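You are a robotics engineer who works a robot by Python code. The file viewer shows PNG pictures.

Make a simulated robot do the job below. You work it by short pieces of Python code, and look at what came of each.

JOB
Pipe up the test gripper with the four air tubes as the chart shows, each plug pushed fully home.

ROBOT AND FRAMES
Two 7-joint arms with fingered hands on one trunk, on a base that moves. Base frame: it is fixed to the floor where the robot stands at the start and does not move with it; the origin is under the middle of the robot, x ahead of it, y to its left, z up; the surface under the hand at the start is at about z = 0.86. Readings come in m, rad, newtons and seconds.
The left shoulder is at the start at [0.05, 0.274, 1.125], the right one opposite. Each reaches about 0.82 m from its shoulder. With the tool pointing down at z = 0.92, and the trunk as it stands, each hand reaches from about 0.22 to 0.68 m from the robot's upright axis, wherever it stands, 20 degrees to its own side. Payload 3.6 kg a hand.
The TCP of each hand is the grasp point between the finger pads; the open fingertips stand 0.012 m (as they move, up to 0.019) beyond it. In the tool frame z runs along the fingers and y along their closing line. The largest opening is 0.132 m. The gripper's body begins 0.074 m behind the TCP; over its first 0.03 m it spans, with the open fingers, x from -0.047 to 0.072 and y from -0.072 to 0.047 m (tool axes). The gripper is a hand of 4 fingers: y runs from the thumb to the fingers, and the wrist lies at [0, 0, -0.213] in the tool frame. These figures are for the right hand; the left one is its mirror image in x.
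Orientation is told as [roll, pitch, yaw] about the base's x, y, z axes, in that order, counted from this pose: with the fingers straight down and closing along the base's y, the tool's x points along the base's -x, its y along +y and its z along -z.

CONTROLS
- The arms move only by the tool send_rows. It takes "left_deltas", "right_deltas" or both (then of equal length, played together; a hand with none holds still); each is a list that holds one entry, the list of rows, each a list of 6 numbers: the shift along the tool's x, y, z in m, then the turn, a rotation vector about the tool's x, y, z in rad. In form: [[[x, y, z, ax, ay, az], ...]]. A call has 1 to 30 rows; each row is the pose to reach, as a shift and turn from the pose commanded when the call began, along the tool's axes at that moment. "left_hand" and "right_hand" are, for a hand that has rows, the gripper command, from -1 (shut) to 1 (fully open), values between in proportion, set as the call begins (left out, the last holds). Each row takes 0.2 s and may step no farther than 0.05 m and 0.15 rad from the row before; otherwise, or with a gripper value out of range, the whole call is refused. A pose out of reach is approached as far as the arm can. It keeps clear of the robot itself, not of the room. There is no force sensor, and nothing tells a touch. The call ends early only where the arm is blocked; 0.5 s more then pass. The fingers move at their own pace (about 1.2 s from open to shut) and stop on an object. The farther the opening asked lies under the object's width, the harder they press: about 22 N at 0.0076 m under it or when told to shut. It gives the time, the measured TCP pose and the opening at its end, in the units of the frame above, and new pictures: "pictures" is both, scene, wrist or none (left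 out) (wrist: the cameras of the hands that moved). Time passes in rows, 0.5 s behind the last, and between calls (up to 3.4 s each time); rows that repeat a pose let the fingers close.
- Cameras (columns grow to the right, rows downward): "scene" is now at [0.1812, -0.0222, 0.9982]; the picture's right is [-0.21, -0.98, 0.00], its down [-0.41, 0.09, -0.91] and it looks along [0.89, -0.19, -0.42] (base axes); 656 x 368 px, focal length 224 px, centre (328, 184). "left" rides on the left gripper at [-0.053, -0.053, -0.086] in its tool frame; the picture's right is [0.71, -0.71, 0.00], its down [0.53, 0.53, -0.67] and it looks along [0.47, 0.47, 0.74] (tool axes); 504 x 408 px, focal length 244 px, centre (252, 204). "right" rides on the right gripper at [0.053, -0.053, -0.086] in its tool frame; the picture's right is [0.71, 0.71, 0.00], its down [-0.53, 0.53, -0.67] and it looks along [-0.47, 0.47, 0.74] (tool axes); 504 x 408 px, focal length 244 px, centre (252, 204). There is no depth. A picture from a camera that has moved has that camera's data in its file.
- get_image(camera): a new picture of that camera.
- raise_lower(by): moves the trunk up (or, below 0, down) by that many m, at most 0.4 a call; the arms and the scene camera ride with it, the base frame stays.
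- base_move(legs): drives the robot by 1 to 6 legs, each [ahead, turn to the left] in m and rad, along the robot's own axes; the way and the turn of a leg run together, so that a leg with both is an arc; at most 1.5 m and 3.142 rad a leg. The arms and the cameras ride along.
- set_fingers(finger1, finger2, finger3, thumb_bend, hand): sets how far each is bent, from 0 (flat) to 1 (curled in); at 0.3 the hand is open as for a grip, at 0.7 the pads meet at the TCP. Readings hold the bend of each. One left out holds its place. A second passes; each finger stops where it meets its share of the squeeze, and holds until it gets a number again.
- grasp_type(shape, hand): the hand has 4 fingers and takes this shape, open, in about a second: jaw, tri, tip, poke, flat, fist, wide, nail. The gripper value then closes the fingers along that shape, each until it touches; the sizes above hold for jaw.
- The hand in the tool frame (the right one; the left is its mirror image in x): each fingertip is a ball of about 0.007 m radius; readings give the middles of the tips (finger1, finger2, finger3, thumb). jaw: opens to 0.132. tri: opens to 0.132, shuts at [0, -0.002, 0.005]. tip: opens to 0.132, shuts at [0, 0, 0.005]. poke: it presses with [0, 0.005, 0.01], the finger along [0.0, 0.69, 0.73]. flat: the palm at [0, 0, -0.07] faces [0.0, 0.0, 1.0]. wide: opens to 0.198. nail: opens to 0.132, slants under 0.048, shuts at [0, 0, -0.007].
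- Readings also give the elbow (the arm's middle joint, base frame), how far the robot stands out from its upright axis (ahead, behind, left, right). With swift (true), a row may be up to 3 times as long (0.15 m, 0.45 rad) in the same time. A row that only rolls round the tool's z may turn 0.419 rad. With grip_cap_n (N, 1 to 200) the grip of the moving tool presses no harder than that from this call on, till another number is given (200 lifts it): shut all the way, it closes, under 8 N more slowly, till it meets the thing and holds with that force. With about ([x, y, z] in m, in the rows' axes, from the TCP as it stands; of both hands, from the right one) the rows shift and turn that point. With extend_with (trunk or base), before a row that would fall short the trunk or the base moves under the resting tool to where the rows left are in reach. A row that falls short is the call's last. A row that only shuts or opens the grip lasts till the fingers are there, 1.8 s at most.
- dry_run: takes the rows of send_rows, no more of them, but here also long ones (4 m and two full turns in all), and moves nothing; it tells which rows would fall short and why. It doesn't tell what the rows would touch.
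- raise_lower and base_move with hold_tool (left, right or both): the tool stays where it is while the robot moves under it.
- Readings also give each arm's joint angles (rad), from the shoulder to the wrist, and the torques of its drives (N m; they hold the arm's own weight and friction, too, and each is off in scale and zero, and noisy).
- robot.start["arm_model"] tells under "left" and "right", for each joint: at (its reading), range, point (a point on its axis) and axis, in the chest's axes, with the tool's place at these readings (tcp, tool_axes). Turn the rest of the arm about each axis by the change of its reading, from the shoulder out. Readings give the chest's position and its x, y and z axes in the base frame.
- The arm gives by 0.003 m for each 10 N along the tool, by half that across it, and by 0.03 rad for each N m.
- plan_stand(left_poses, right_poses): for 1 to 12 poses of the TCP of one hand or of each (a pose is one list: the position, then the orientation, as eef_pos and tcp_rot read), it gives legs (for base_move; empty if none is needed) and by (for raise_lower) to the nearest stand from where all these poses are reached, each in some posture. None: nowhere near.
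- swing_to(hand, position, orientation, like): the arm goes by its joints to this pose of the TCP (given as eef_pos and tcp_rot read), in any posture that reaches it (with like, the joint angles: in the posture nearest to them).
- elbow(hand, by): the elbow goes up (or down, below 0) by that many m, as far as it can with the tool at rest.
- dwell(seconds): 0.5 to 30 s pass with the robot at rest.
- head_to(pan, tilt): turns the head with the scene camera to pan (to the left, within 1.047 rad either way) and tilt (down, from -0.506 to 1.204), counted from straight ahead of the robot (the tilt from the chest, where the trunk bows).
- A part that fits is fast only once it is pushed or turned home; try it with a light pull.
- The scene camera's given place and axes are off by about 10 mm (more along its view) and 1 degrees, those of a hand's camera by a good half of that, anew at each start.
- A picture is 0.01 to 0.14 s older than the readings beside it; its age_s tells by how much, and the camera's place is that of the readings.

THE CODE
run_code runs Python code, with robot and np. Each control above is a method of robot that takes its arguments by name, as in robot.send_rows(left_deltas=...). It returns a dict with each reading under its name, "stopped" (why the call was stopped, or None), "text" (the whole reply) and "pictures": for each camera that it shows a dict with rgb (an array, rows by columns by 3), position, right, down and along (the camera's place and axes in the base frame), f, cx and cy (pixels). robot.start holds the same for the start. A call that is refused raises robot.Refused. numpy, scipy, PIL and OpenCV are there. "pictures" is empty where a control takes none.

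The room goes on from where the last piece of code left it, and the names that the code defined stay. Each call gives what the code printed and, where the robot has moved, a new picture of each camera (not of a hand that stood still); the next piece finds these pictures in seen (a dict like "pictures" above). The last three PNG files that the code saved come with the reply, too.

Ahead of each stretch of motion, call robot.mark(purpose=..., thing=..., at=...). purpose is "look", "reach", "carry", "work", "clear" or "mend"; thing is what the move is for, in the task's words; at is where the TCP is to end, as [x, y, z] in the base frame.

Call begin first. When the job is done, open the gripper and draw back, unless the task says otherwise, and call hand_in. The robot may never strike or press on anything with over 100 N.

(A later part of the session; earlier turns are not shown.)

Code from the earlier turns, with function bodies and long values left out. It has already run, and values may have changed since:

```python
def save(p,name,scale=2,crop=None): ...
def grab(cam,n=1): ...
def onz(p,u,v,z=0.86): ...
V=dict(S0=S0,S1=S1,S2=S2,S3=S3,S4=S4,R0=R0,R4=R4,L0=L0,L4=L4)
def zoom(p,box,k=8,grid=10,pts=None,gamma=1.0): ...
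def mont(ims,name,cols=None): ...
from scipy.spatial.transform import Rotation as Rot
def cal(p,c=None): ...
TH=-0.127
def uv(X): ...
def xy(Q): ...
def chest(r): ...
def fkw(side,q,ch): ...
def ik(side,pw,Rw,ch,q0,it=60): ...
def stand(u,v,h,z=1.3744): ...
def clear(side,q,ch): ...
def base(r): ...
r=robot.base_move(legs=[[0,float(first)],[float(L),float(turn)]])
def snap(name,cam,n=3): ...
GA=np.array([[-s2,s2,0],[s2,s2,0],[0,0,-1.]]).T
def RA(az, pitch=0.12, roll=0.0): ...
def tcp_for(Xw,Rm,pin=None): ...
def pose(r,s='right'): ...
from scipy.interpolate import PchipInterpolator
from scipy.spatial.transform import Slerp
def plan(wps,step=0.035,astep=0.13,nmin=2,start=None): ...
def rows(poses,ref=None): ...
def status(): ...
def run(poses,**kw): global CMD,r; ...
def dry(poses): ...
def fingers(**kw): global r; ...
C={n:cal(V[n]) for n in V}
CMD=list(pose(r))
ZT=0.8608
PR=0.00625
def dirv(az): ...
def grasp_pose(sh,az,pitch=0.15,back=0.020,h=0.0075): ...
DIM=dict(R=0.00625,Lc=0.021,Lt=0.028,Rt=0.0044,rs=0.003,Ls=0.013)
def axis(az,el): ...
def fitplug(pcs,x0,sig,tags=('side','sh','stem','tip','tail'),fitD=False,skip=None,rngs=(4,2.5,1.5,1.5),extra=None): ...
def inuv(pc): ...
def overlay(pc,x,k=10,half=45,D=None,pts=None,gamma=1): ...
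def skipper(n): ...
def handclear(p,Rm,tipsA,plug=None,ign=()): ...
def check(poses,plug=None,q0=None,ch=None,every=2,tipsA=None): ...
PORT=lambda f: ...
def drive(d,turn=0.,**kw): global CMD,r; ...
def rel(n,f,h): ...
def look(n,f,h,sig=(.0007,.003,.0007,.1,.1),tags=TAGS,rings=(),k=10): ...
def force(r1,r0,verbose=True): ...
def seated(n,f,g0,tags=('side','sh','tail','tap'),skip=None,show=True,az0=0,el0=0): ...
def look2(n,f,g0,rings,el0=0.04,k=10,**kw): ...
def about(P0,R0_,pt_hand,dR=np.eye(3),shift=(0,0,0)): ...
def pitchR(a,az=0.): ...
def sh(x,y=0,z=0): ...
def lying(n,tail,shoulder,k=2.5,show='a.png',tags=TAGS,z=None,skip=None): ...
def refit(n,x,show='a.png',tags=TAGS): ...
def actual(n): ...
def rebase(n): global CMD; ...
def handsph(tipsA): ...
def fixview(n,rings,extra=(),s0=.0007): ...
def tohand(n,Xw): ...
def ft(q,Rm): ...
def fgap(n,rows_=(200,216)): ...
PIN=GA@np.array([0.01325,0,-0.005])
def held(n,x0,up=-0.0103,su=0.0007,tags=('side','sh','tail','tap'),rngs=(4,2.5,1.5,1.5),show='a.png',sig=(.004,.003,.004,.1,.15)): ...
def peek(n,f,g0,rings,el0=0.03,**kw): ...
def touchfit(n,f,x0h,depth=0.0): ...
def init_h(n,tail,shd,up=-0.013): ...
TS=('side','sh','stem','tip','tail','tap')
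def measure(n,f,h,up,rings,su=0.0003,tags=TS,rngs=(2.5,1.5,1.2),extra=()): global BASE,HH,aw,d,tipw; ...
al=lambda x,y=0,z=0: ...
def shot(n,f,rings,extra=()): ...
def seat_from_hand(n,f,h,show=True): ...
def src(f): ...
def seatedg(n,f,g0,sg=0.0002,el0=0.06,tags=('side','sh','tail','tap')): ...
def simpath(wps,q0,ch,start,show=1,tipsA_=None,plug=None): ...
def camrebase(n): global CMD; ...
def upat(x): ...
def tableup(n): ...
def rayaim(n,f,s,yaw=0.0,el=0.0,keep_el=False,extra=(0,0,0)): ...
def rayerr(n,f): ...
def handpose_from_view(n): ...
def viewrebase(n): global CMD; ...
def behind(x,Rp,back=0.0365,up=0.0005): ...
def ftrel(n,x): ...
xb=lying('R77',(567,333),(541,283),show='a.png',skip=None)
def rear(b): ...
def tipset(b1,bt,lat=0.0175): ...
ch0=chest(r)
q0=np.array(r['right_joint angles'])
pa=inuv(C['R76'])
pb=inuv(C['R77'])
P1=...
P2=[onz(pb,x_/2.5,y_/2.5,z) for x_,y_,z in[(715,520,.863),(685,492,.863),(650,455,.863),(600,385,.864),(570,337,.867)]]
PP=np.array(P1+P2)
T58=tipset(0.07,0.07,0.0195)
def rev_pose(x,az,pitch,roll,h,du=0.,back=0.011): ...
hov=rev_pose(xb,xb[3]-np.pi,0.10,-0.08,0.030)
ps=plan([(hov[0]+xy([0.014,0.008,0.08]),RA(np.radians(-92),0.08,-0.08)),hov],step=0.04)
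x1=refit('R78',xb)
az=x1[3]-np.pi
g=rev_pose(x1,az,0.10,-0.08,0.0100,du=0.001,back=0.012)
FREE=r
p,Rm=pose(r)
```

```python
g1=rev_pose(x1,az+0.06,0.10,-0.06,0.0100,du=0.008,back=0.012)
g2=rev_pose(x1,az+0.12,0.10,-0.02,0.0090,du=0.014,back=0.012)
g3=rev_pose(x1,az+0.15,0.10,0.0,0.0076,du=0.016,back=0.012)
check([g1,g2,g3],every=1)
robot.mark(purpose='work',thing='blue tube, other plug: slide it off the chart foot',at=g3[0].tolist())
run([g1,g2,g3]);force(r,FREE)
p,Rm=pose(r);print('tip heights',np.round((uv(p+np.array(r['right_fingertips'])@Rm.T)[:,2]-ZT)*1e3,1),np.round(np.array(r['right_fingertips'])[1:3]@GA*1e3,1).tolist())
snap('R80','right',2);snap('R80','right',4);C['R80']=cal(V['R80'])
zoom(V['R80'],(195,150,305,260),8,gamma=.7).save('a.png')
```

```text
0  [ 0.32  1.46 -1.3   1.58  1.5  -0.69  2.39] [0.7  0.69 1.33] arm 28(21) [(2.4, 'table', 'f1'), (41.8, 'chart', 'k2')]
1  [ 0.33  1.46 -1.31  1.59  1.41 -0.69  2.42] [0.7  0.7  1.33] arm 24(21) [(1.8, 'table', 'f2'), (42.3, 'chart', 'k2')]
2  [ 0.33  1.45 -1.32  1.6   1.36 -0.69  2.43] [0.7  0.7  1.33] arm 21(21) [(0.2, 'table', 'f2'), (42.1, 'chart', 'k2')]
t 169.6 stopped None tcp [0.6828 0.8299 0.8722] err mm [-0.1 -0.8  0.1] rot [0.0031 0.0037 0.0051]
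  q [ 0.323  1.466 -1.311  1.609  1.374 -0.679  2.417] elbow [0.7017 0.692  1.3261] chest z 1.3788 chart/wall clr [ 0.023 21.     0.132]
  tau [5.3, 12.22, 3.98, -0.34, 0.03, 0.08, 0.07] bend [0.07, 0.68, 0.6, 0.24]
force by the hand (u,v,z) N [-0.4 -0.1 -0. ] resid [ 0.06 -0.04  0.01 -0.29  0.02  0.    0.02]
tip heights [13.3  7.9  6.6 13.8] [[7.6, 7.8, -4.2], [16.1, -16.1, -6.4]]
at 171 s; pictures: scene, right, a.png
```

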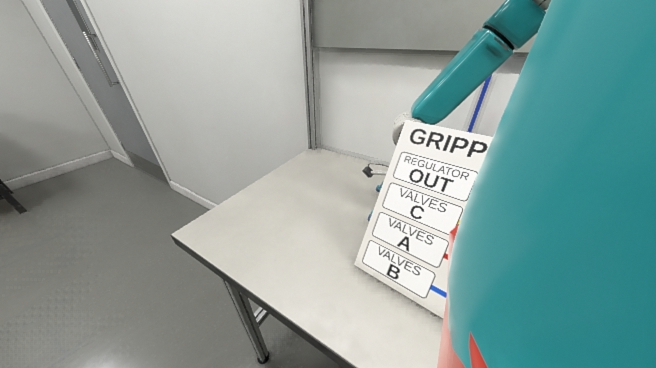

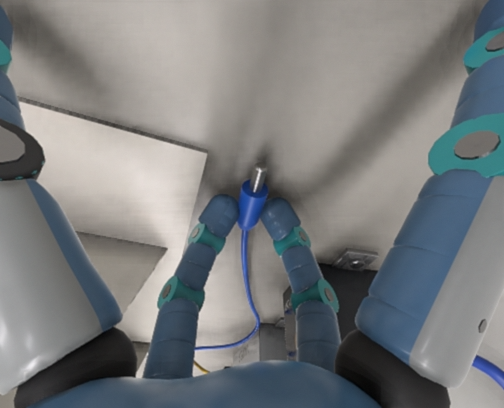

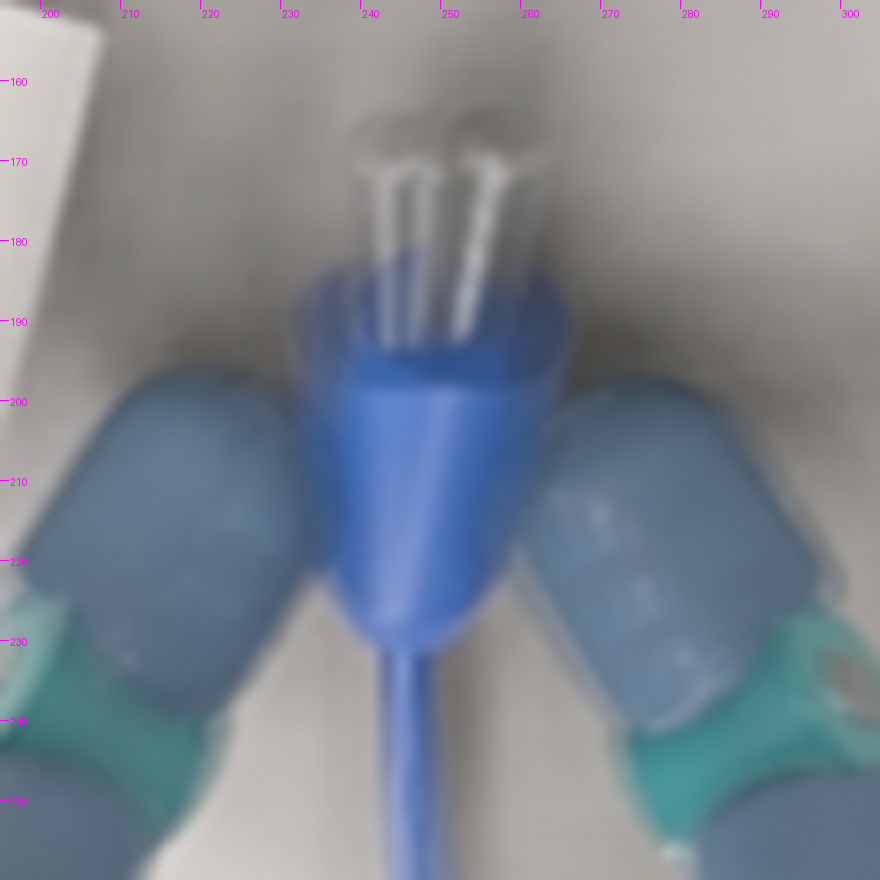

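```python
ims=[]
for i in range(4):
    snap('R81','right',1);ims.append(zoom(V['R81'],(205,155,295,250),4,gamma=.7))
mont(ims,'a.png',4)
```

```text
at 171 s; pictures: a.png
```

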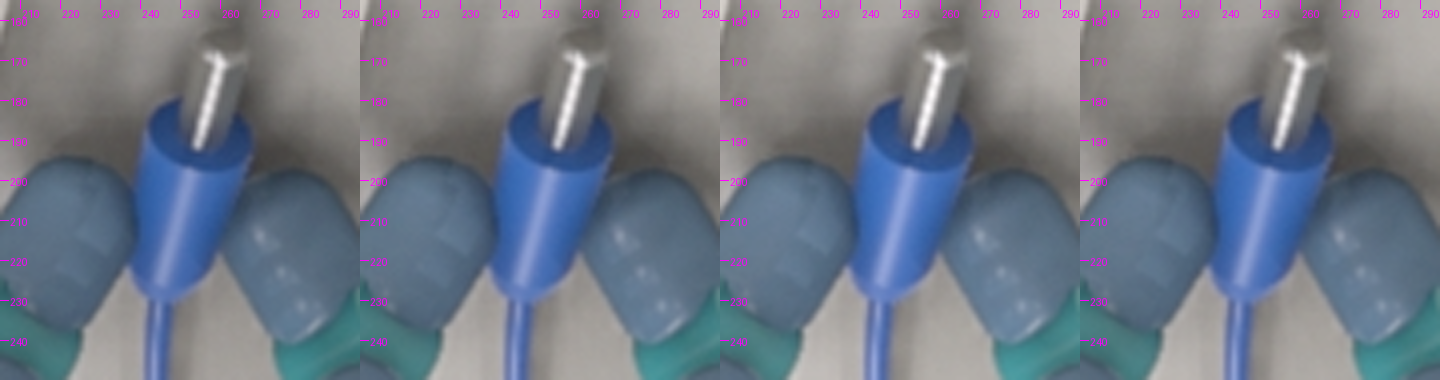

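```python
fingers(finger2=0.67,finger3=0.67)
ims=[]
for i in range(4):
    snap('R82','right',1);ims.append(zoom(V['R82'],(205,145,295,250),4,gamma=.7));grab('right',2)
mont(ims,'a.png',4);status()
```

```text
None [0.07, 0.63, 0.65, 0.24] tips(n,l,up) mm [[-68.0, 67.4, 8.7], [11.8, 11.5, -6.5], [9.5, -10.4, -7.3], [-67.5, -67.4, 8.7]]
t 171.7 stopped None tcp [0.6844 0.8275 0.8742] err mm [ 1.5 -3.1  2.1] rot [-0.0005  0.0036  0.0022]
  q [ 0.323  1.468 -1.311  1.609  1.375 -0.679  2.416] elbow [0.6971 0.6907 1.3312] chest z 1.3789 chart/wall clr [ 0.024 21.     0.132]
  tau [5.56, 11.16, 4.06, 0.21, -0.09, 0.2, 0.1] bend [0.07, 0.63, 0.65, 0.24]
at 172 s; pictures: scene, a.png
```

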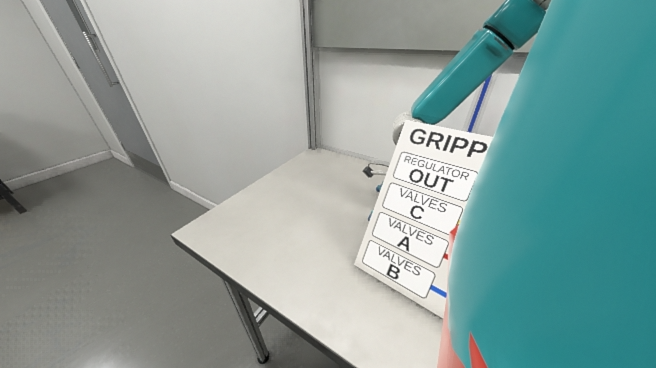

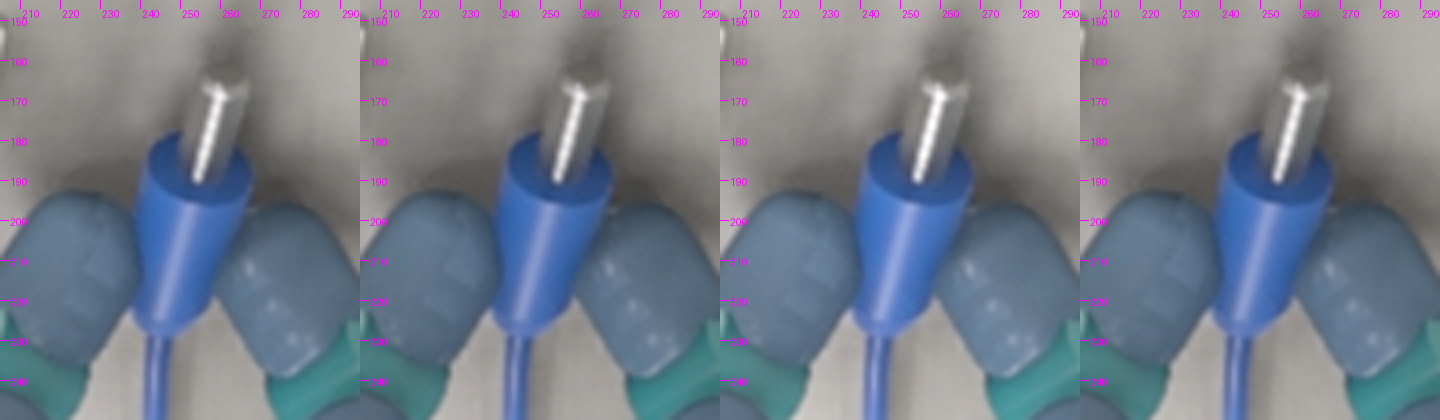

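```python
B0=[CMD[0].copy(),CMD[1].copy()]
robot.mark(purpose='carry',thing='blue tube, other plug, to the open bench',at=xy([0.58,0.25,0.875]).tolist())
run([sh(0,0,0.004),sh(0.0005,-0.001,0.011),sh(0.001,-0.003,0.02),sh(0.002,-0.006,0.03)])
print(np.round(np.array(r['right_fingertips'])@GA*1e3,1).tolist())
ims=[]
for i in range(3):
    snap('R83','right',1);ims.append(zoom(V['R83'],(205,145,295,250),4,gamma=.7));grab('right',2)
mont(ims,'a.png',4)
ch0=chest(r);q0=np.array(r['right_joint angles']);tA=np.array(r['right_fingertips'])@GA
w1=(xy([0.688,0.805,0.965]),RA(np.radians(-88),0.08,-0.06))
w2=(xy([0.705,0.762,1.052]),RA(np.radians(-100),0.05,0))
q1,ps=simpath([w1,w2],q0,ch0,tuple(CMD));check(ps,every=1)
b=base(r)
for dv in np.arange(0,-0.5,-0.05):
    ch=stand(b[0]+dv*np.cos(b[2]),b[1]+dv*np.sin(b[2]),TH+b[2],1.378)
    o=fkw('right',q1,ch);print(round(dv,2),np.round(uv(o[0]),3),np.round(clear('right',q1,ch),3),handclear(o[0],o[1],tA)[:2])
```

```text
t 173.0 stopped None tcp [0.6856 0.8221 0.9016] err mm [ 0.7 -2.6 -0.5] rot [-0.0005  0.0036  0.0022]
  q [ 0.318  1.559 -1.295  1.707  1.389 -0.691  2.429] elbow [0.7051 0.6849 1.3573] chest z 1.3788 chart/wall clr [ 0.02  23.     0.128]
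  tau [5.94, 13.19, 4.28, -0.02, 0.1, -0.11, 0.07] bend [0.07, 0.63, 0.65, 0.24]
[[-68.0, 67.4, 8.7], [11.8, 11.5, -6.5], [9.5, -10.4, -7.3], [-67.5, -67.4, 8.7]]
ok True n 6 q [ 0.25  2.11 -1.3   2.07  1.79 -0.53  2.51] elbow [0.68 0.63 1.52] arm 23 lim 0.44 (28.9, 'knob', 'k1')
0  [ 0.32  1.61 -1.28  1.75  1.45 -0.69  2.45] [0.71 0.68 1.37] arm 23(23) [(38.2, 'reg', 'k1'), (44.3, 'knob', 'k1')]
1  [ 0.3   1.72 -1.27  1.82  1.57 -0.66  2.45] [0.71 0.67 1.41] arm 35(26) [(32.8, 'knob', 'k1'), (41.6, 'reg', 'f1')]
2  [ 0.28  1.83 -1.26  1.9   1.64 -0.63  2.48] [0.7  0.66 1.44] arm 34(29) [(28.9, 'knob', 'k1'), (35.6, 'chart', 'palm')]
3  [ 0.27  1.94 -1.26  1.98  1.68 -0.59  2.52] [0.69 0.65 1.47] arm 35(29) [(33.1, 'knob', 'f1'), (35.0, 'chart', 'palm')]
4  [ 0.25  2.06 -1.28  2.05  1.75 -0.55  2.52] [0.68 0.64 1.5 ] arm 42(30) [(40.8, 'chart', 'palm'), (42.9, 'knob', 'f1')]
5  [ 0.25  2.11 -1.3   2.07  1.79 -0.53  2.51] [0.68 0.63 1.52] arm 48(30) [(44.7, 'chart', 'k3'), (52.2, 'knob', 'f1')]
0.0 [0.703 0.761 1.051] [ 0.046 30.     0.141] [(43.2, 'chart', 'k3'), (52.5, 'knob', 'f1')]
-0.05 [0.702 0.711 1.051] [ 0.05  30.     0.142] [(46.6, 'chart', 'k3'), (54.8, 'knob', 'f1')]
-0.1 [0.701 0.661 1.051] [ 0.053 30.     0.143] [(49.2, 'chart', 'f3'), (57.1, 'knob', 'f0')]
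-0.15 [0.7   0.611 1.051] [ 0.057 30.     0.144] [(53.6, 'chart', 'k3'), (71.6, 'knob', 'f0')]
-0.2 [0.699 0.561 1.051] [ 0.061 30.     0.145] [(57.2, 'chart', 'k3'), (74.0, 'sol', 'f1')]
-0.25 [0.699 0.511 1.051] [ 0.065 30.     0.145] [(60.8, 'chart', 'k3'), (70.1, 'sol', 'f0')]
-0.3 [0.698 0.461 1.051] [ 0.069 30.     0.146] [(64.4, 'chart', 'k3'), (70.1, 'sol', 'f0')]
-0.35 [0.697 0.411 1.051] [ 0.073 30.     0.147] [(66.9, 'chart', 'f3'), (70.1, 'sol', 'f0')]
-0.4 [0.696 0.361 1.051] [ 0.086 30.     0.148] [(55.7, 'jaws', 'f1'), (71.8, 'chart', 'k3')]
-0.45 [0.695 0.311 1.051] [ 0.112 31.     0.149] [(43.4, 'jaws', 'f0'), (78.0, 'slide', 'f0')]
at 173 s; pictures: scene, right, a.png
```

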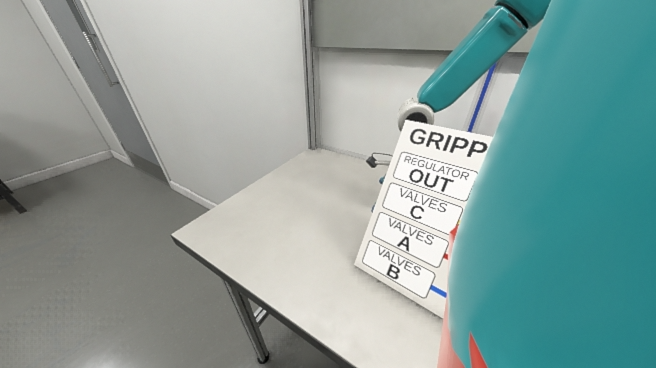

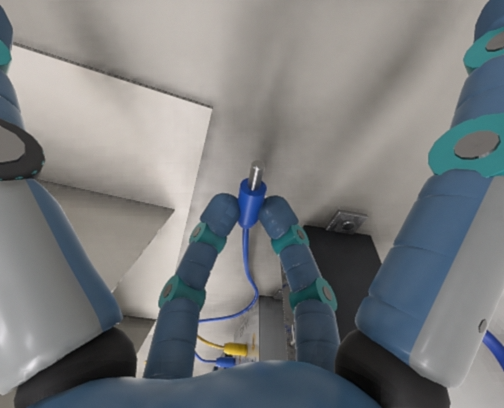

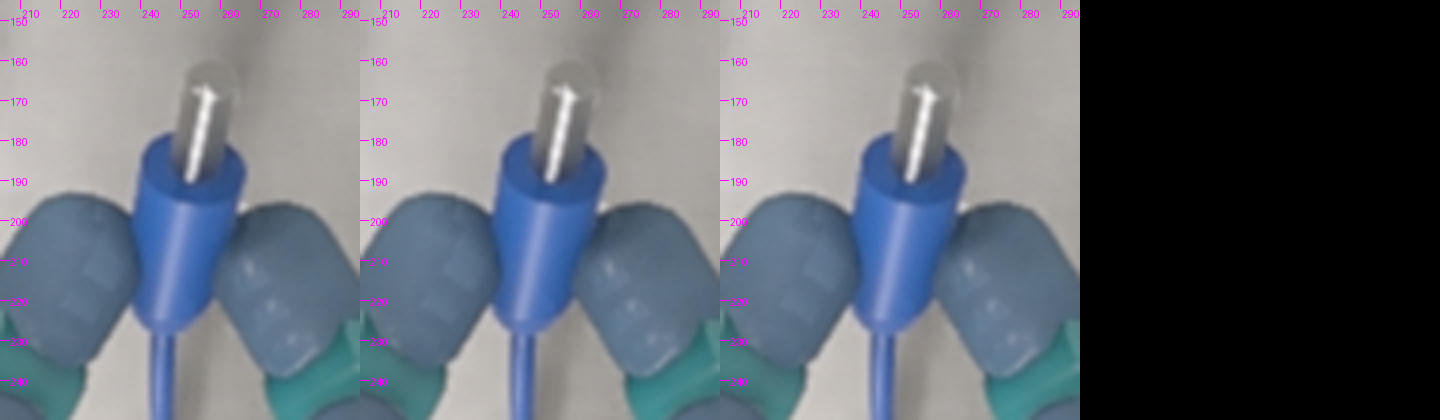

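```python
run(ps)
snap('R84','right',2);save(V['R84'],'b.png',1.5)
tA=np.array(r['right_fingertips'])@GA;print(np.round(tA[1:3]*1e3,1).tolist())
if abs(tA[1,1]-tA[2,1])>0.019 and not r['stopped']:
    drive(-0.48)
    snap('R85','right',2);snap('R85','right',4);C['R85']=cal(V['R85']);save(V['R85'],'a.png',2)
    snap('S85','scene',3);C['S85']=cal(V['S85']);save(V['S85'],'c.png',2)
```

```text
t 174.7 stopped None tcp [0.7068 0.7611 1.0519] err mm [ 1.8 -0.9 -0.1] rot [-0.0008 -0.0034  0.0014]
  q [ 0.23   2.121 -1.286  2.072  1.799 -0.522  2.494] elbow [0.6725 0.6343 1.5188] chest z 1.3788 chart/wall clr [ 0.051 30.     0.14 ]
  tau [3.73, 12.31, 3.42, -1.36, 0.05, -0.05, 0.01] bend [0.07, 0.63, 0.65, 0.24]
[[11.0, 10.7, -6.6], [9.5, -10.4, -7.3]]
base [0.1044 0.1425 1.561 ]
t 177.8 stopped None tcp [0.6979 0.2853 1.0525] err mm [0. 0. 0.] rot [0. 0. 0.]
  q [ 0.23   2.119 -1.285  2.072  1.799 -0.522  2.492] elbow [0.6621 0.1576 1.5176] chest z 1.3796 chart/wall clr [ 0.122 31.     0.148]
  tau [3.21, 12.29, 3.38, -1.15, -0.05, -0.12, 0.07] bend [0.07, 0.63, 0.65, 0.24]
at 178 s; pictures: scene, right, left, b.png, a.png, c.png
```

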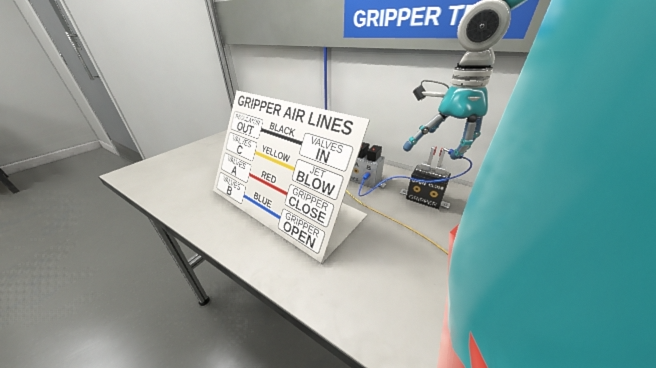

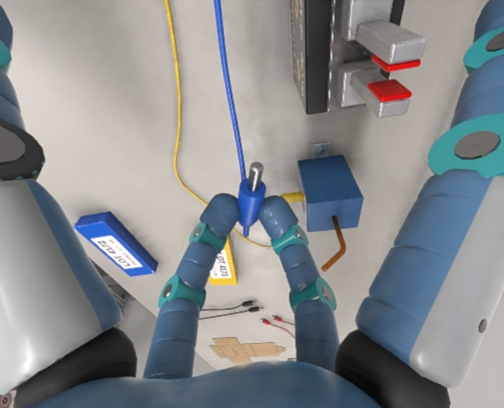

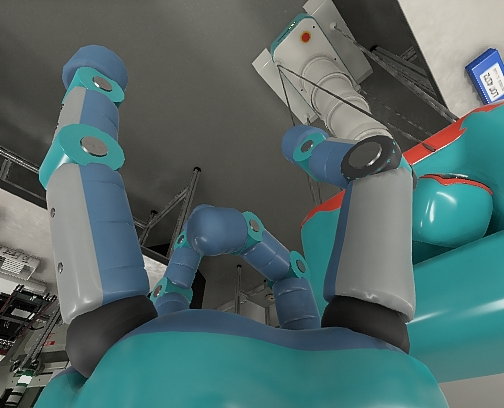

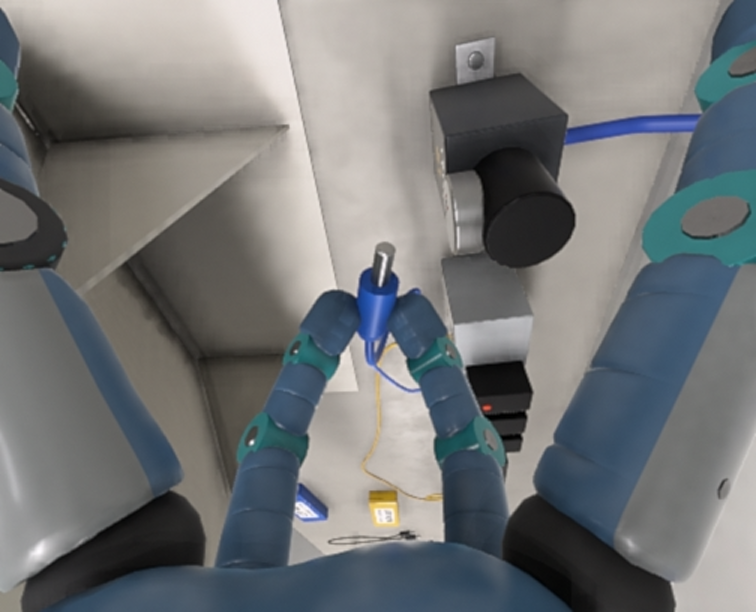

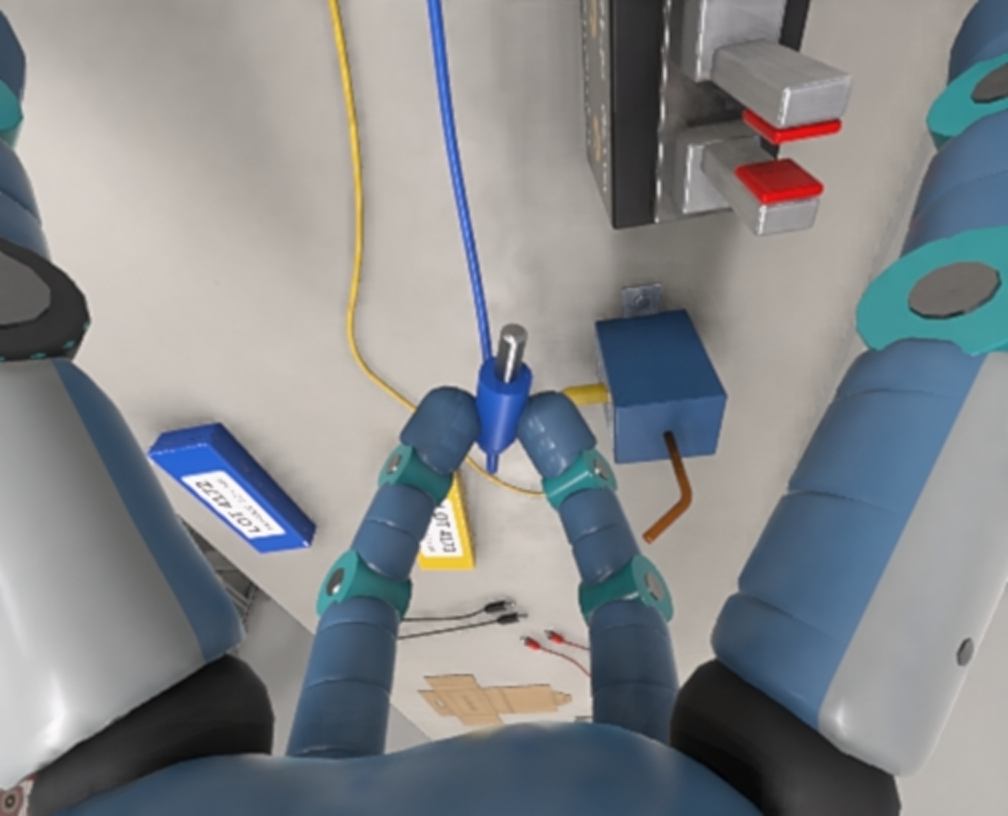

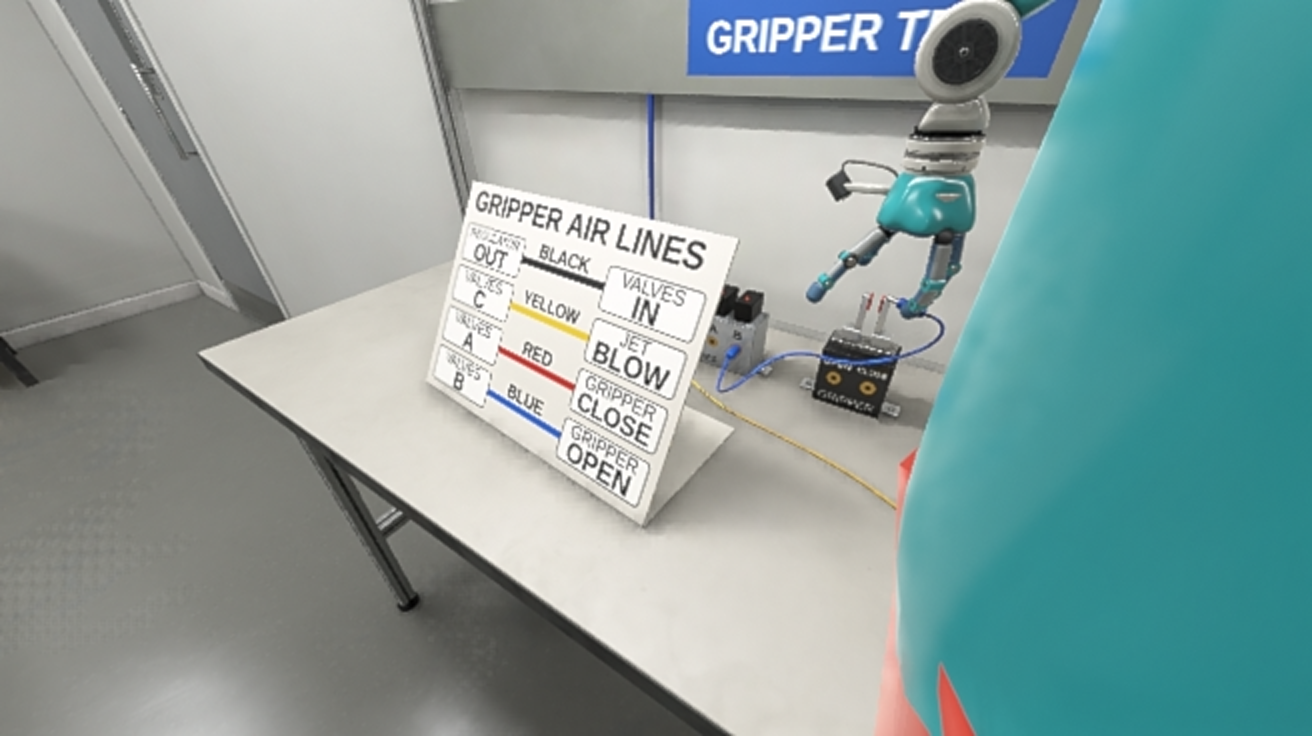

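```python
pc=inuv(C['R85'])
YT=np.array([onz(pc,x_/2,y_/2,ZT+.002) for x_,y_ in[(332,0),(345,80),(357,200),(352,330),(372,372),(415,405)]]);print(np.round(YT,3))
ch0=chest(r);q0=np.array(r['right_joint angles']);tA=np.array(r['right_fingertips'])@GA
azs=np.radians(72)
Rs=RA(azs,0.10,0);pin=np.array([0.565,0.265,ZT+0.0085])
gs=(tcp_for(xy(pin),Rs,PIN)+[0,0,0.003],Rs);print(uv(gs[0]))
w1=(xy([0.655,0.27,1.03]),RA(np.radians(-40),0.04,0))
w2=(xy([0.59,0.255,0.96]),RA(np.radians(30),0.08,0))
w3=(gs[0]+[0,0,0.025],Rs)
q1,ps=simpath([w1,w2,w3,gs],q0,ch0,tuple(CMD));check(ps);dry(ps)
# the regrip afterwards
Rg=RA(azs-np.pi,0.10,0);g=(tcp_for(xy(pin+0.007*dirv(azs)),Rg,PIN),Rg)
q2,ps2=simpath([(gs[0]+[0,0,0.035],RA(azs-0.3,0.08)),(gs[0]/2+g[0]/2+[0,0,0.045],RA(azs-1.6,0.03)),(g[0]+[0,0,0.03],Rg)],q1,ch0,gs)
```

```text
[[0.636 0.352 0.863]
 [0.63  0.324 0.863]
 [0.615 0.27  0.863]
 [0.58  0.188 0.863]
 [0.58  0.151 0.863]
 [0.602 0.114 0.863]]
[0.5608 0.252  0.876 ]
ok True n 27 q [ 0.09  1.51 -1.43  2.12  0.22 -0.66  0.93] elbow [0.7  0.18 1.33] arm 73 lim 0.18 (32.8, 'jaws', 'f0')
0  [ 0.23  2.11 -1.28  2.08  1.76 -0.52  2.46] [0.67 0.16 1.52] arm 114(31) [(32.8, 'jaws', 'f0'), (77.9, 'slide', 'f0')]
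2  [ 0.22  2.11 -1.28  2.12  1.67 -0.5   2.32] [0.67 0.16 1.52] arm 92(31) [(39.6, 'jaws', 'f0'), (75.8, 'slide', 'f0')]
4  [ 0.2   2.11 -1.28  2.16  1.56 -0.48  2.2 ] [0.67 0.16 1.52] arm 77(31) [(57.9, 'jaws', 'f0'), (80.4, 'chart', 'cam')]
6  [ 0.18  2.1  -1.28  2.2   1.43 -0.47  2.09] [0.67 0.16 1.51] arm 73(31) [(73.1, 'jaws', 'f1'), (76.5, 'chart', 'cam')]
8  [ 0.17  2.08 -1.28  2.23  1.29 -0.46  1.99] [0.67 0.16 1.51] arm 82(31) [(77.2, 'jaws', 'k1'), (85.3, 'chart', 'cam')]
10  [ 0.15  2.05 -1.28  2.27  1.11 -0.47  1.93] [0.68 0.17 1.5 ] arm 101(31) [(84.2, 'jaws', 'k1'), (97.9, 'chart', 'f0')]
12  [ 0.13  2.   -1.29  2.3   0.93 -0.5   1.87] [0.68 0.17 1.49] arm 121(29) [(94.1, 'chart', 'f0'), (95.8, 'jaws', 'k1')]
14  [ 0.11  1.95 -1.29  2.32  0.76 -0.55  1.79] [0.69 0.17 1.47] arm 123(29) [(102.7, 'chart', 'f0'), (111.9, 'jaws', 'k1')]
16  [ 0.1   1.88 -1.3   2.33  0.62 -0.59  1.67] [0.69 0.17 1.45] arm 127(29) [(105.1, 'table', 'f2'), (120.8, 'chart', 'f0')]
18  [ 0.08  1.81 -1.32  2.32  0.51 -0.64  1.52] [0.7  0.17 1.43] arm 132(29) [(89.1, 'table', 'f2'), (123.4, 'grip', 'k2')]
20  [ 0.08  1.75 -1.34  2.31  0.41 -0.67  1.36] [0.7  0.17 1.41] arm 136(29) [(74.2, 'table', 'f2'), (126.3, 'grip', 'k2')]
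22  [ 0.08  1.69 -1.37  2.3   0.33 -0.69  1.18] [0.7  0.17 1.39] arm 141(29) [(59.2, 'table', 'f2'), (133.7, 'grip', 'k2')]
24  [ 0.1   1.61 -1.41  2.24  0.25 -0.68  1.  ] [0.7  0.17 1.37] arm 145(29) [(36.8, 'table', 'f2'), (136.9, 'jet', 'f3')]
26  [ 0.09  1.51 -1.43  2.12  0.22 -0.66  0.93] [0.7  0.18 1.33] arm 150(29) [(1.4, 'table', 'f2'), (130.7, 'jet', 'f3')]
every row is in reach
right fingertips at the last pose, as now bent (base frame): [[0.498, 0.146, 0.877], [0.583, 0.194, 0.869], [0.602, 0.184, 0.87], [0.62, 0.089, 0.877]]
ok False n 28 q [-0.54  1.05 -0.18  2.04  0.88 -1.27  3.  ] elbow [0.65 0.05 1.24] arm 57 lim 0.00 (60.2, 'chart', 'cam')
at 178 s; pictures: scene
```

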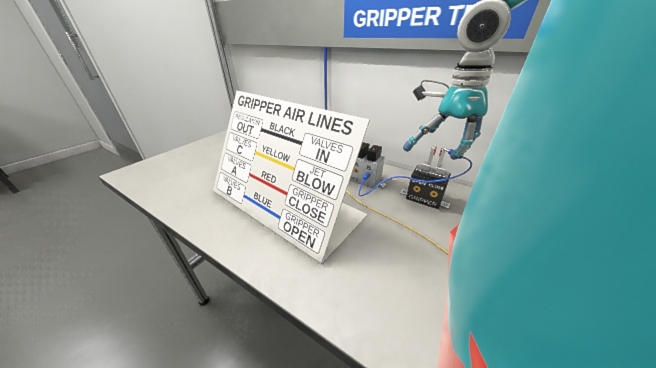

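```python
b=base(r)
for bv in (b[1],0.03):
    ch=stand(b[0],bv,TH+b[2],1.379)
    for pos in ((0.53,0.29),(0.56,0.29),(0.58,0.32),(0.68,0.22)):
        q,ok=ik('right',xy([*pos,0.875]),RA(0,0.1),ch,[0.2,1.55,-1.43,2.0,0.6,-0.6,1.7]);out=[]
        for az in range(0,-140,-10):
            q,ok=ik('right',xy([*pos,0.875]),RA(np.radians(az),0.1),ch,q)
            if not ok or q[6]>2.93: break
            out=(az,np.round(q,2))
        print(round(bv,2),pos,out)
```

```text
0.14 (0.53, 0.29) (-70, array([ 0.02,  1.34, -1.06,  2.07,  0.76, -0.98,  2.93]))
0.14 (0.56, 0.29) (-70, array([ 0.04,  1.4 , -1.1 ,  2.02,  0.82, -0.88,  2.87]))
0.14 (0.58, 0.32) (-80, array([ 0.12,  1.41, -1.11,  1.92,  0.98, -0.85,  2.9 ]))
0.14 (0.68, 0.22) (-100, array([-0.05,  1.61, -1.23,  1.77,  1.23, -0.41,  2.89]))
0.03 (0.53, 0.29) (-80, array([ 0.3 ,  1.21, -1.06,  1.81,  1.03, -1.07,  2.9 ]))
0.03 (0.56, 0.29) (-80, array([ 0.33,  1.27, -1.12,  1.76,  1.1 , -0.99,  2.83]))
0.03 (0.58, 0.32) (-90, array([ 0.41,  1.25, -1.15,  1.63,  1.22, -0.97,  2.86]))
0.03 (0.68, 0.22) (-110, array([ 0.27,  1.49, -1.29,  1.6 ,  1.5 , -0.63,  2.87]))
at 178 s; pictures: none, as the robot has not moved
```

```python
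def plan2(wps,step=0.04,astep=0.22,start=None):
    p0,R0_=start or CMD
    Ps=np.array([p0]+[w[0] for w in wps]);Rs=Rot.from_matrix(np.array([R0_]+[w[1] for w in wps]))
    seg=[max(np.linalg.norm(Ps[i+1]-Ps[i])/step,(Rs[i].inv()*Rs[i+1]).magnitude()/astep,1e-3) for i in range(len(wps))]
    s=np.r_[0,np.cumsum(seg)];n=int(np.ceil(s[-1]+1.6));f=PchipInterpolator(s,Ps);sl=Slerp(s,Rs)
    w=np.ones(n);w[0]=.4;w[1]=.8;w[-1]=.35;w[-2]=.75
    t=np.minimum(np.cumsum(w)/w.sum()*s[-1],s[-1]);return [(np.array(f(a)),sl(a).as_matrix()) for a in t]
azs=np.radians(160)
Rs=RA(azs,0.10,0);pin=np.array([0.55,0.278,ZT+0.0085])
gs=(tcp_for(xy(pin),Rs,PIN)+[0,0,0.0035],Rs);print(uv(gs[0]))
wps=[(xy([0.645,0.268,1.025]),RA(np.radians(-20),0.04,0)),(xy([0.595,0.26,0.965]),RA(np.radians(70),0.06,0)),(gs[0]+[0,0,0.035],RA(azs-0.12,0.10))]
ps=plan2(wps,astep=0.24)+[(gs[0]+[0,0,0.018],RA(azs-0.03,0.1)),(gs[0]+[0,0,0.007],Rs),gs]
print(len(ps));check(ps,every=3)
R0_=CMD[1]
print(np.round([np.linalg.norm(x_[3:]) for x_ in np.array(rows(ps))],2))
dry(ps[:12])
```

```text
[0.5629 0.2733 0.8765]
23
0  [ 0.22  2.11 -1.28  2.09  1.75 -0.52  2.45] [0.67 0.16 1.52] arm 111(31) [(32.7, 'jaws', 'f0'), (77.2, 'slide', 'f0')]
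3  [ 0.19  2.1  -1.28  2.2   1.44 -0.47  2.09] [0.67 0.16 1.52] arm 72(31) [(73.2, 'jaws', 'f1'), (76.0, 'chart', 'cam')]
6  [ 0.14  2.05 -1.28  2.28  1.09 -0.46  1.72] [0.68 0.17 1.5 ] arm 120(31) [(88.6, 'jaws', 'k1'), (91.7, 'chart', 'f0')]
9  [ 0.08  1.95 -1.27  2.31  0.75 -0.5   1.31] [0.69 0.17 1.47] arm 123(29) [(112.5, 'grip', 'f2'), (113.5, 'jaws', 'k2')]
12  [ 0.06  1.84 -1.3   2.3   0.55 -0.54  0.75] [0.7  0.17 1.44] arm 130(29) [(90.7, 'table', 'f2'), (103.2, 'jet', 'f3')]
15  [ 0.12  1.74 -1.38  2.24  0.49 -0.51  0.07] [0.7  0.17 1.41] arm 131(29) [(64.0, 'table', 'f2'), (82.6, 'grip', 'f3')]
18  [ 0.27  1.65 -1.53  2.16  0.56 -0.48 -0.64] [0.7  0.19 1.38] arm 122(29) [(40.0, 'table', 'f2'), (77.0, 'grip', 'f3')]
21  [ 0.31  1.56 -1.59  2.05  0.56 -0.45 -0.84] [0.7  0.2  1.35] arm 121(23) [(8.9, 'table', 'f2'), (84.8, 'grip', 'f3')]
22  [ 0.31  1.53 -1.59  2.03  0.55 -0.45 -0.84] [0.7  0.2  1.35] arm 121(23) [(1.9, 'table', 'f2'), (84.1, 'grip', 'cam')]
[0.1  0.29 0.53 0.77 1.01 1.25 1.49 1.73 1.97 2.22 2.46 2.7  2.94 3.1  2.86 2.62 2.38 2.14 1.96 1.88 1.79 1.76 1.76]
every row is in reach
right fingertips at the last pose, as now bent (base frame): [[0.535, 0.177, 0.98], [0.63, 0.198, 0.968], [0.644, 0.183, 0.969], [0.635, 0.087, 0.979]]
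at 178 s; pictures: scene
```

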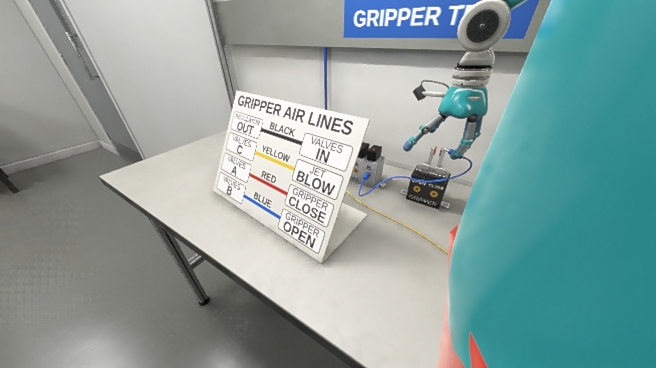

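```python
dry(ps)
robot.mark(purpose='carry',thing='blue tube, other plug: lay it down to regrip',at=gs[0].tolist())
run(ps,swift=True)
print(np.round(np.array(r['right_fingertips'])@GA*1e3,1).tolist())
snap('R86','right',2);snap('R86','right',4);C['R86']=cal(V['R86']);save(V['R86'],'a.png',2)
snap('S86','scene',3);C['S86']=cal(V['S86']);save(V['S86'],'c.png',2)
```

```text
right hand would fall short: row 14, 15, 16, 17, 18, 19, 20, 21, 22, 23 (row 14: joint 6, 7 at its end (1 is at the shoulder); short by 0.003 m and 1.92 rad; another posture of the arm reaches the last pose; with extend_with the robot looks for a place from which the rows are in reach)
right fingertips at the last pose, as now bent (base frame): [[0.622, 0.109, 0.877], [0.577, 0.195, 0.87], [0.588, 0.213, 0.871], [0.684, 0.228, 0.878]]
t 182.7 stopped None tcp [0.5647 0.2734 0.8753] err mm [ 1.9  0.1 -1.2] rot [-0.0028  0.0022 -0.0034]
  q [ 0.309  1.538 -1.593  2.028  0.562 -0.442 -0.841] elbow [0.6976 0.2012 1.3487] chest z 1.3801 chart/wall clr [ 0.122 23.     0.138]
  tau [4.13, 10.99, 2.65, 1.45, 0.04, -0.02, 0.08] bend [0.07, 0.61, 0.7, 0.24]
[[-68.0, 67.4, 8.7], [13.6, 13.8, -8.4], [6.1, -5.5, -2.5], [-67.5, -67.4, 8.7]]
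at 183 s; pictures: scene, right, a.png, c.png
```

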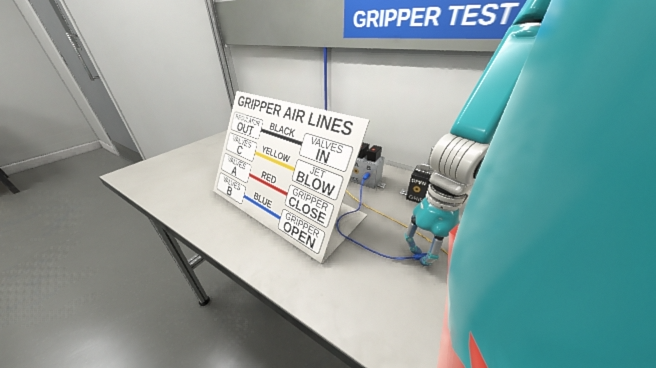

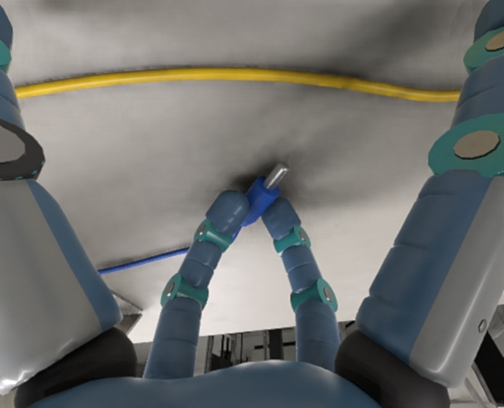

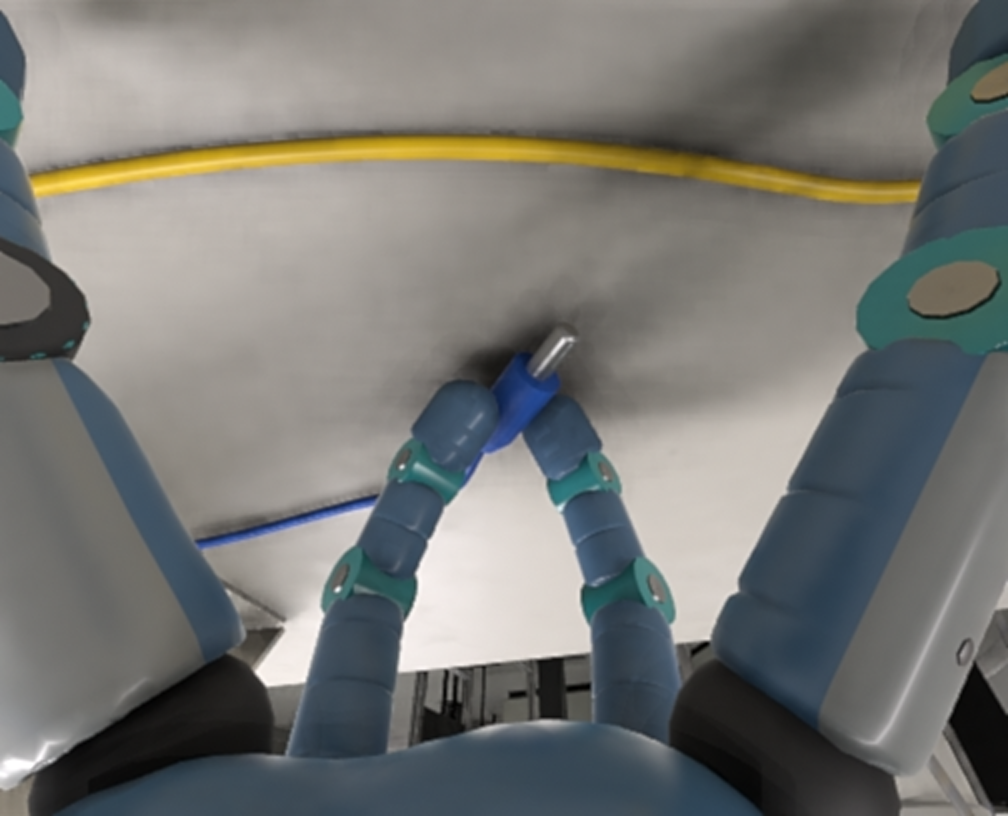

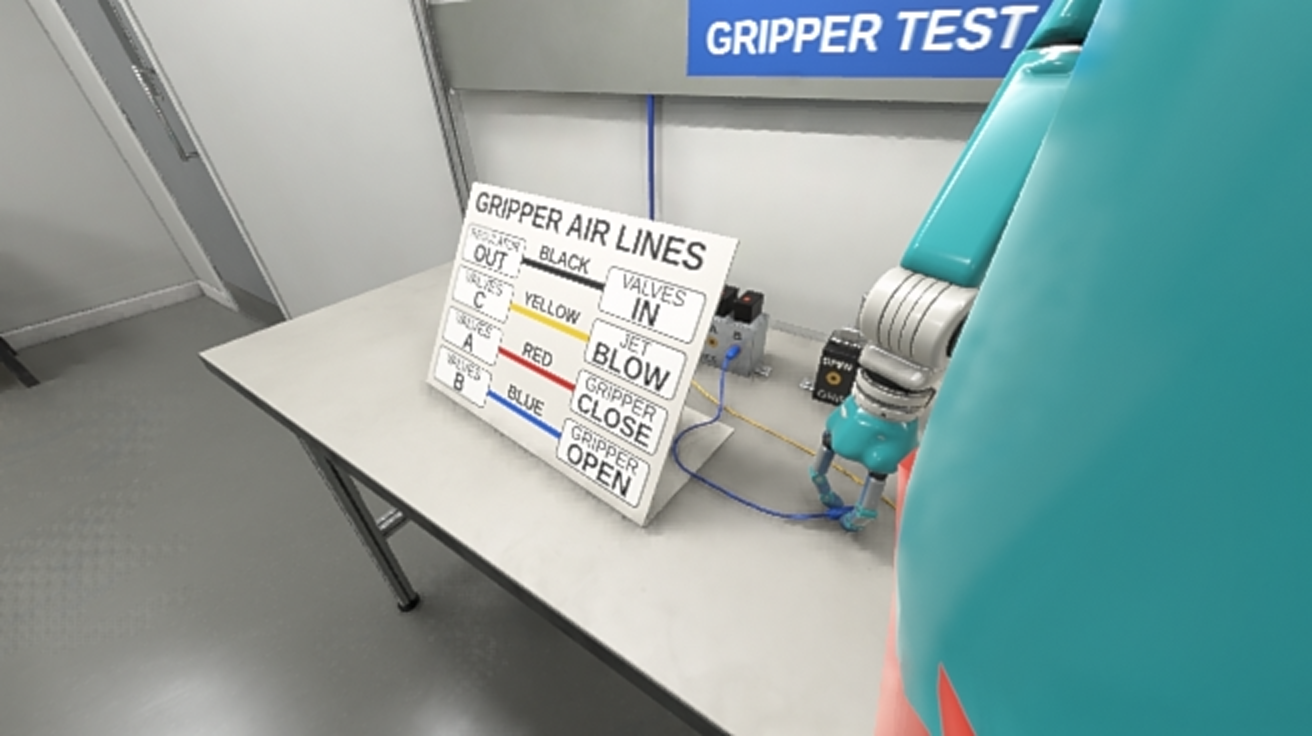

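```python
robot.mark(purpose='clear',thing='blue tube, other plug',at=(CMD[0]+[0,0,0.03]).tolist())
fingers(finger2=0.56,finger3=0.56)
snap('R87','right',3);snap('R87','right',4);C['R87']=cal(V['R87'])
zoom(V['R87'],(195,140,315,260),8,gamma=.7).save('b.png')
```

```text
None [0.07, 0.56, 0.56, 0.24] tips(n,l,up) mm [[-68.0, 67.4, 8.7], [19.9, 20.2, -4.9], [21.1, -21.4, -4.9], [-67.5, -67.4, 8.7]]
at 184 s; pictures: scene, b.png
```

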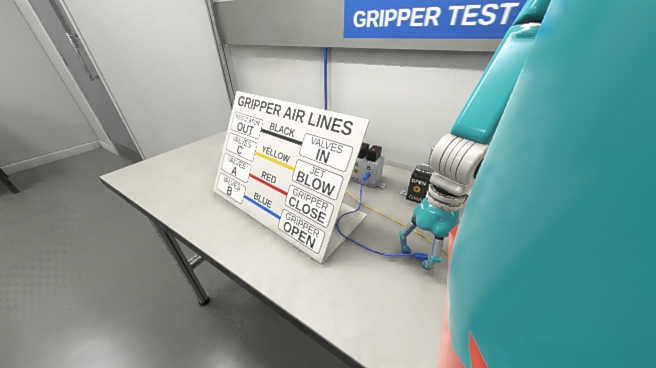

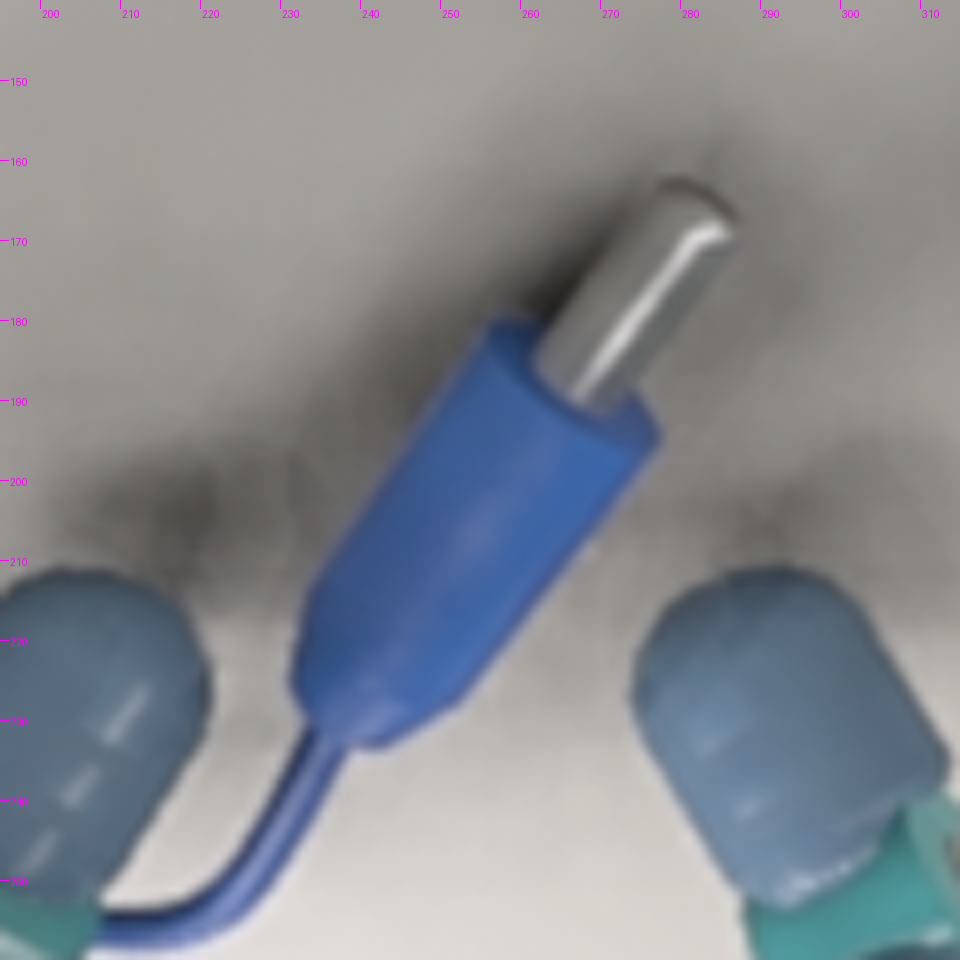

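```python
pc=inuv(C['R87'])
def lyingfree(n,tail,shd,el0=0.,show='a.png',tags=TS):
    pc=inuv(C[n]);a=onz(pc,*tail,ZT+PR-0.028*el0);b=onz(pc,*shd,ZT+PR);az=np.arctan2(*(b-a)[[1,0]])
    def ex(y):
        ax=axis(*y[3:5]);c=np.cos(y[4]);lo=min(y[2]-DIM['R']*c,y[2]-DIM['Lc']*ax[2]-DIM['R']*c,y[2]+DIM['Ls']*ax[2]-0.0027);return [(lo-ZT)/0.0004]
    o=fitplug([pc],[*b,az,el0],np.array([.004,.004,.003,.2,.2]),tags=tags,skip=skipper(n),extra=ex);x=o[0]
    print('plug shoulder',x[:3],'az %.1f el %.1f'%tuple(np.degrees(x[3:])),'rms %.2f'%o[3])
    if show: overlay(pc,x,9,45).save(show)
    return x
x1=lyingfree('R87',(239,227),(267,188),el0=-0.15)
snap('S87','scene',4);zoom(V['S87'],(380,230,450,280),12).save('b.png')
```

```text
plug shoulder [0.5606 0.2639 0.867 ] az -53.0 el -13.9 rms 0.26
at 184 s; pictures: a.png, b.png
```

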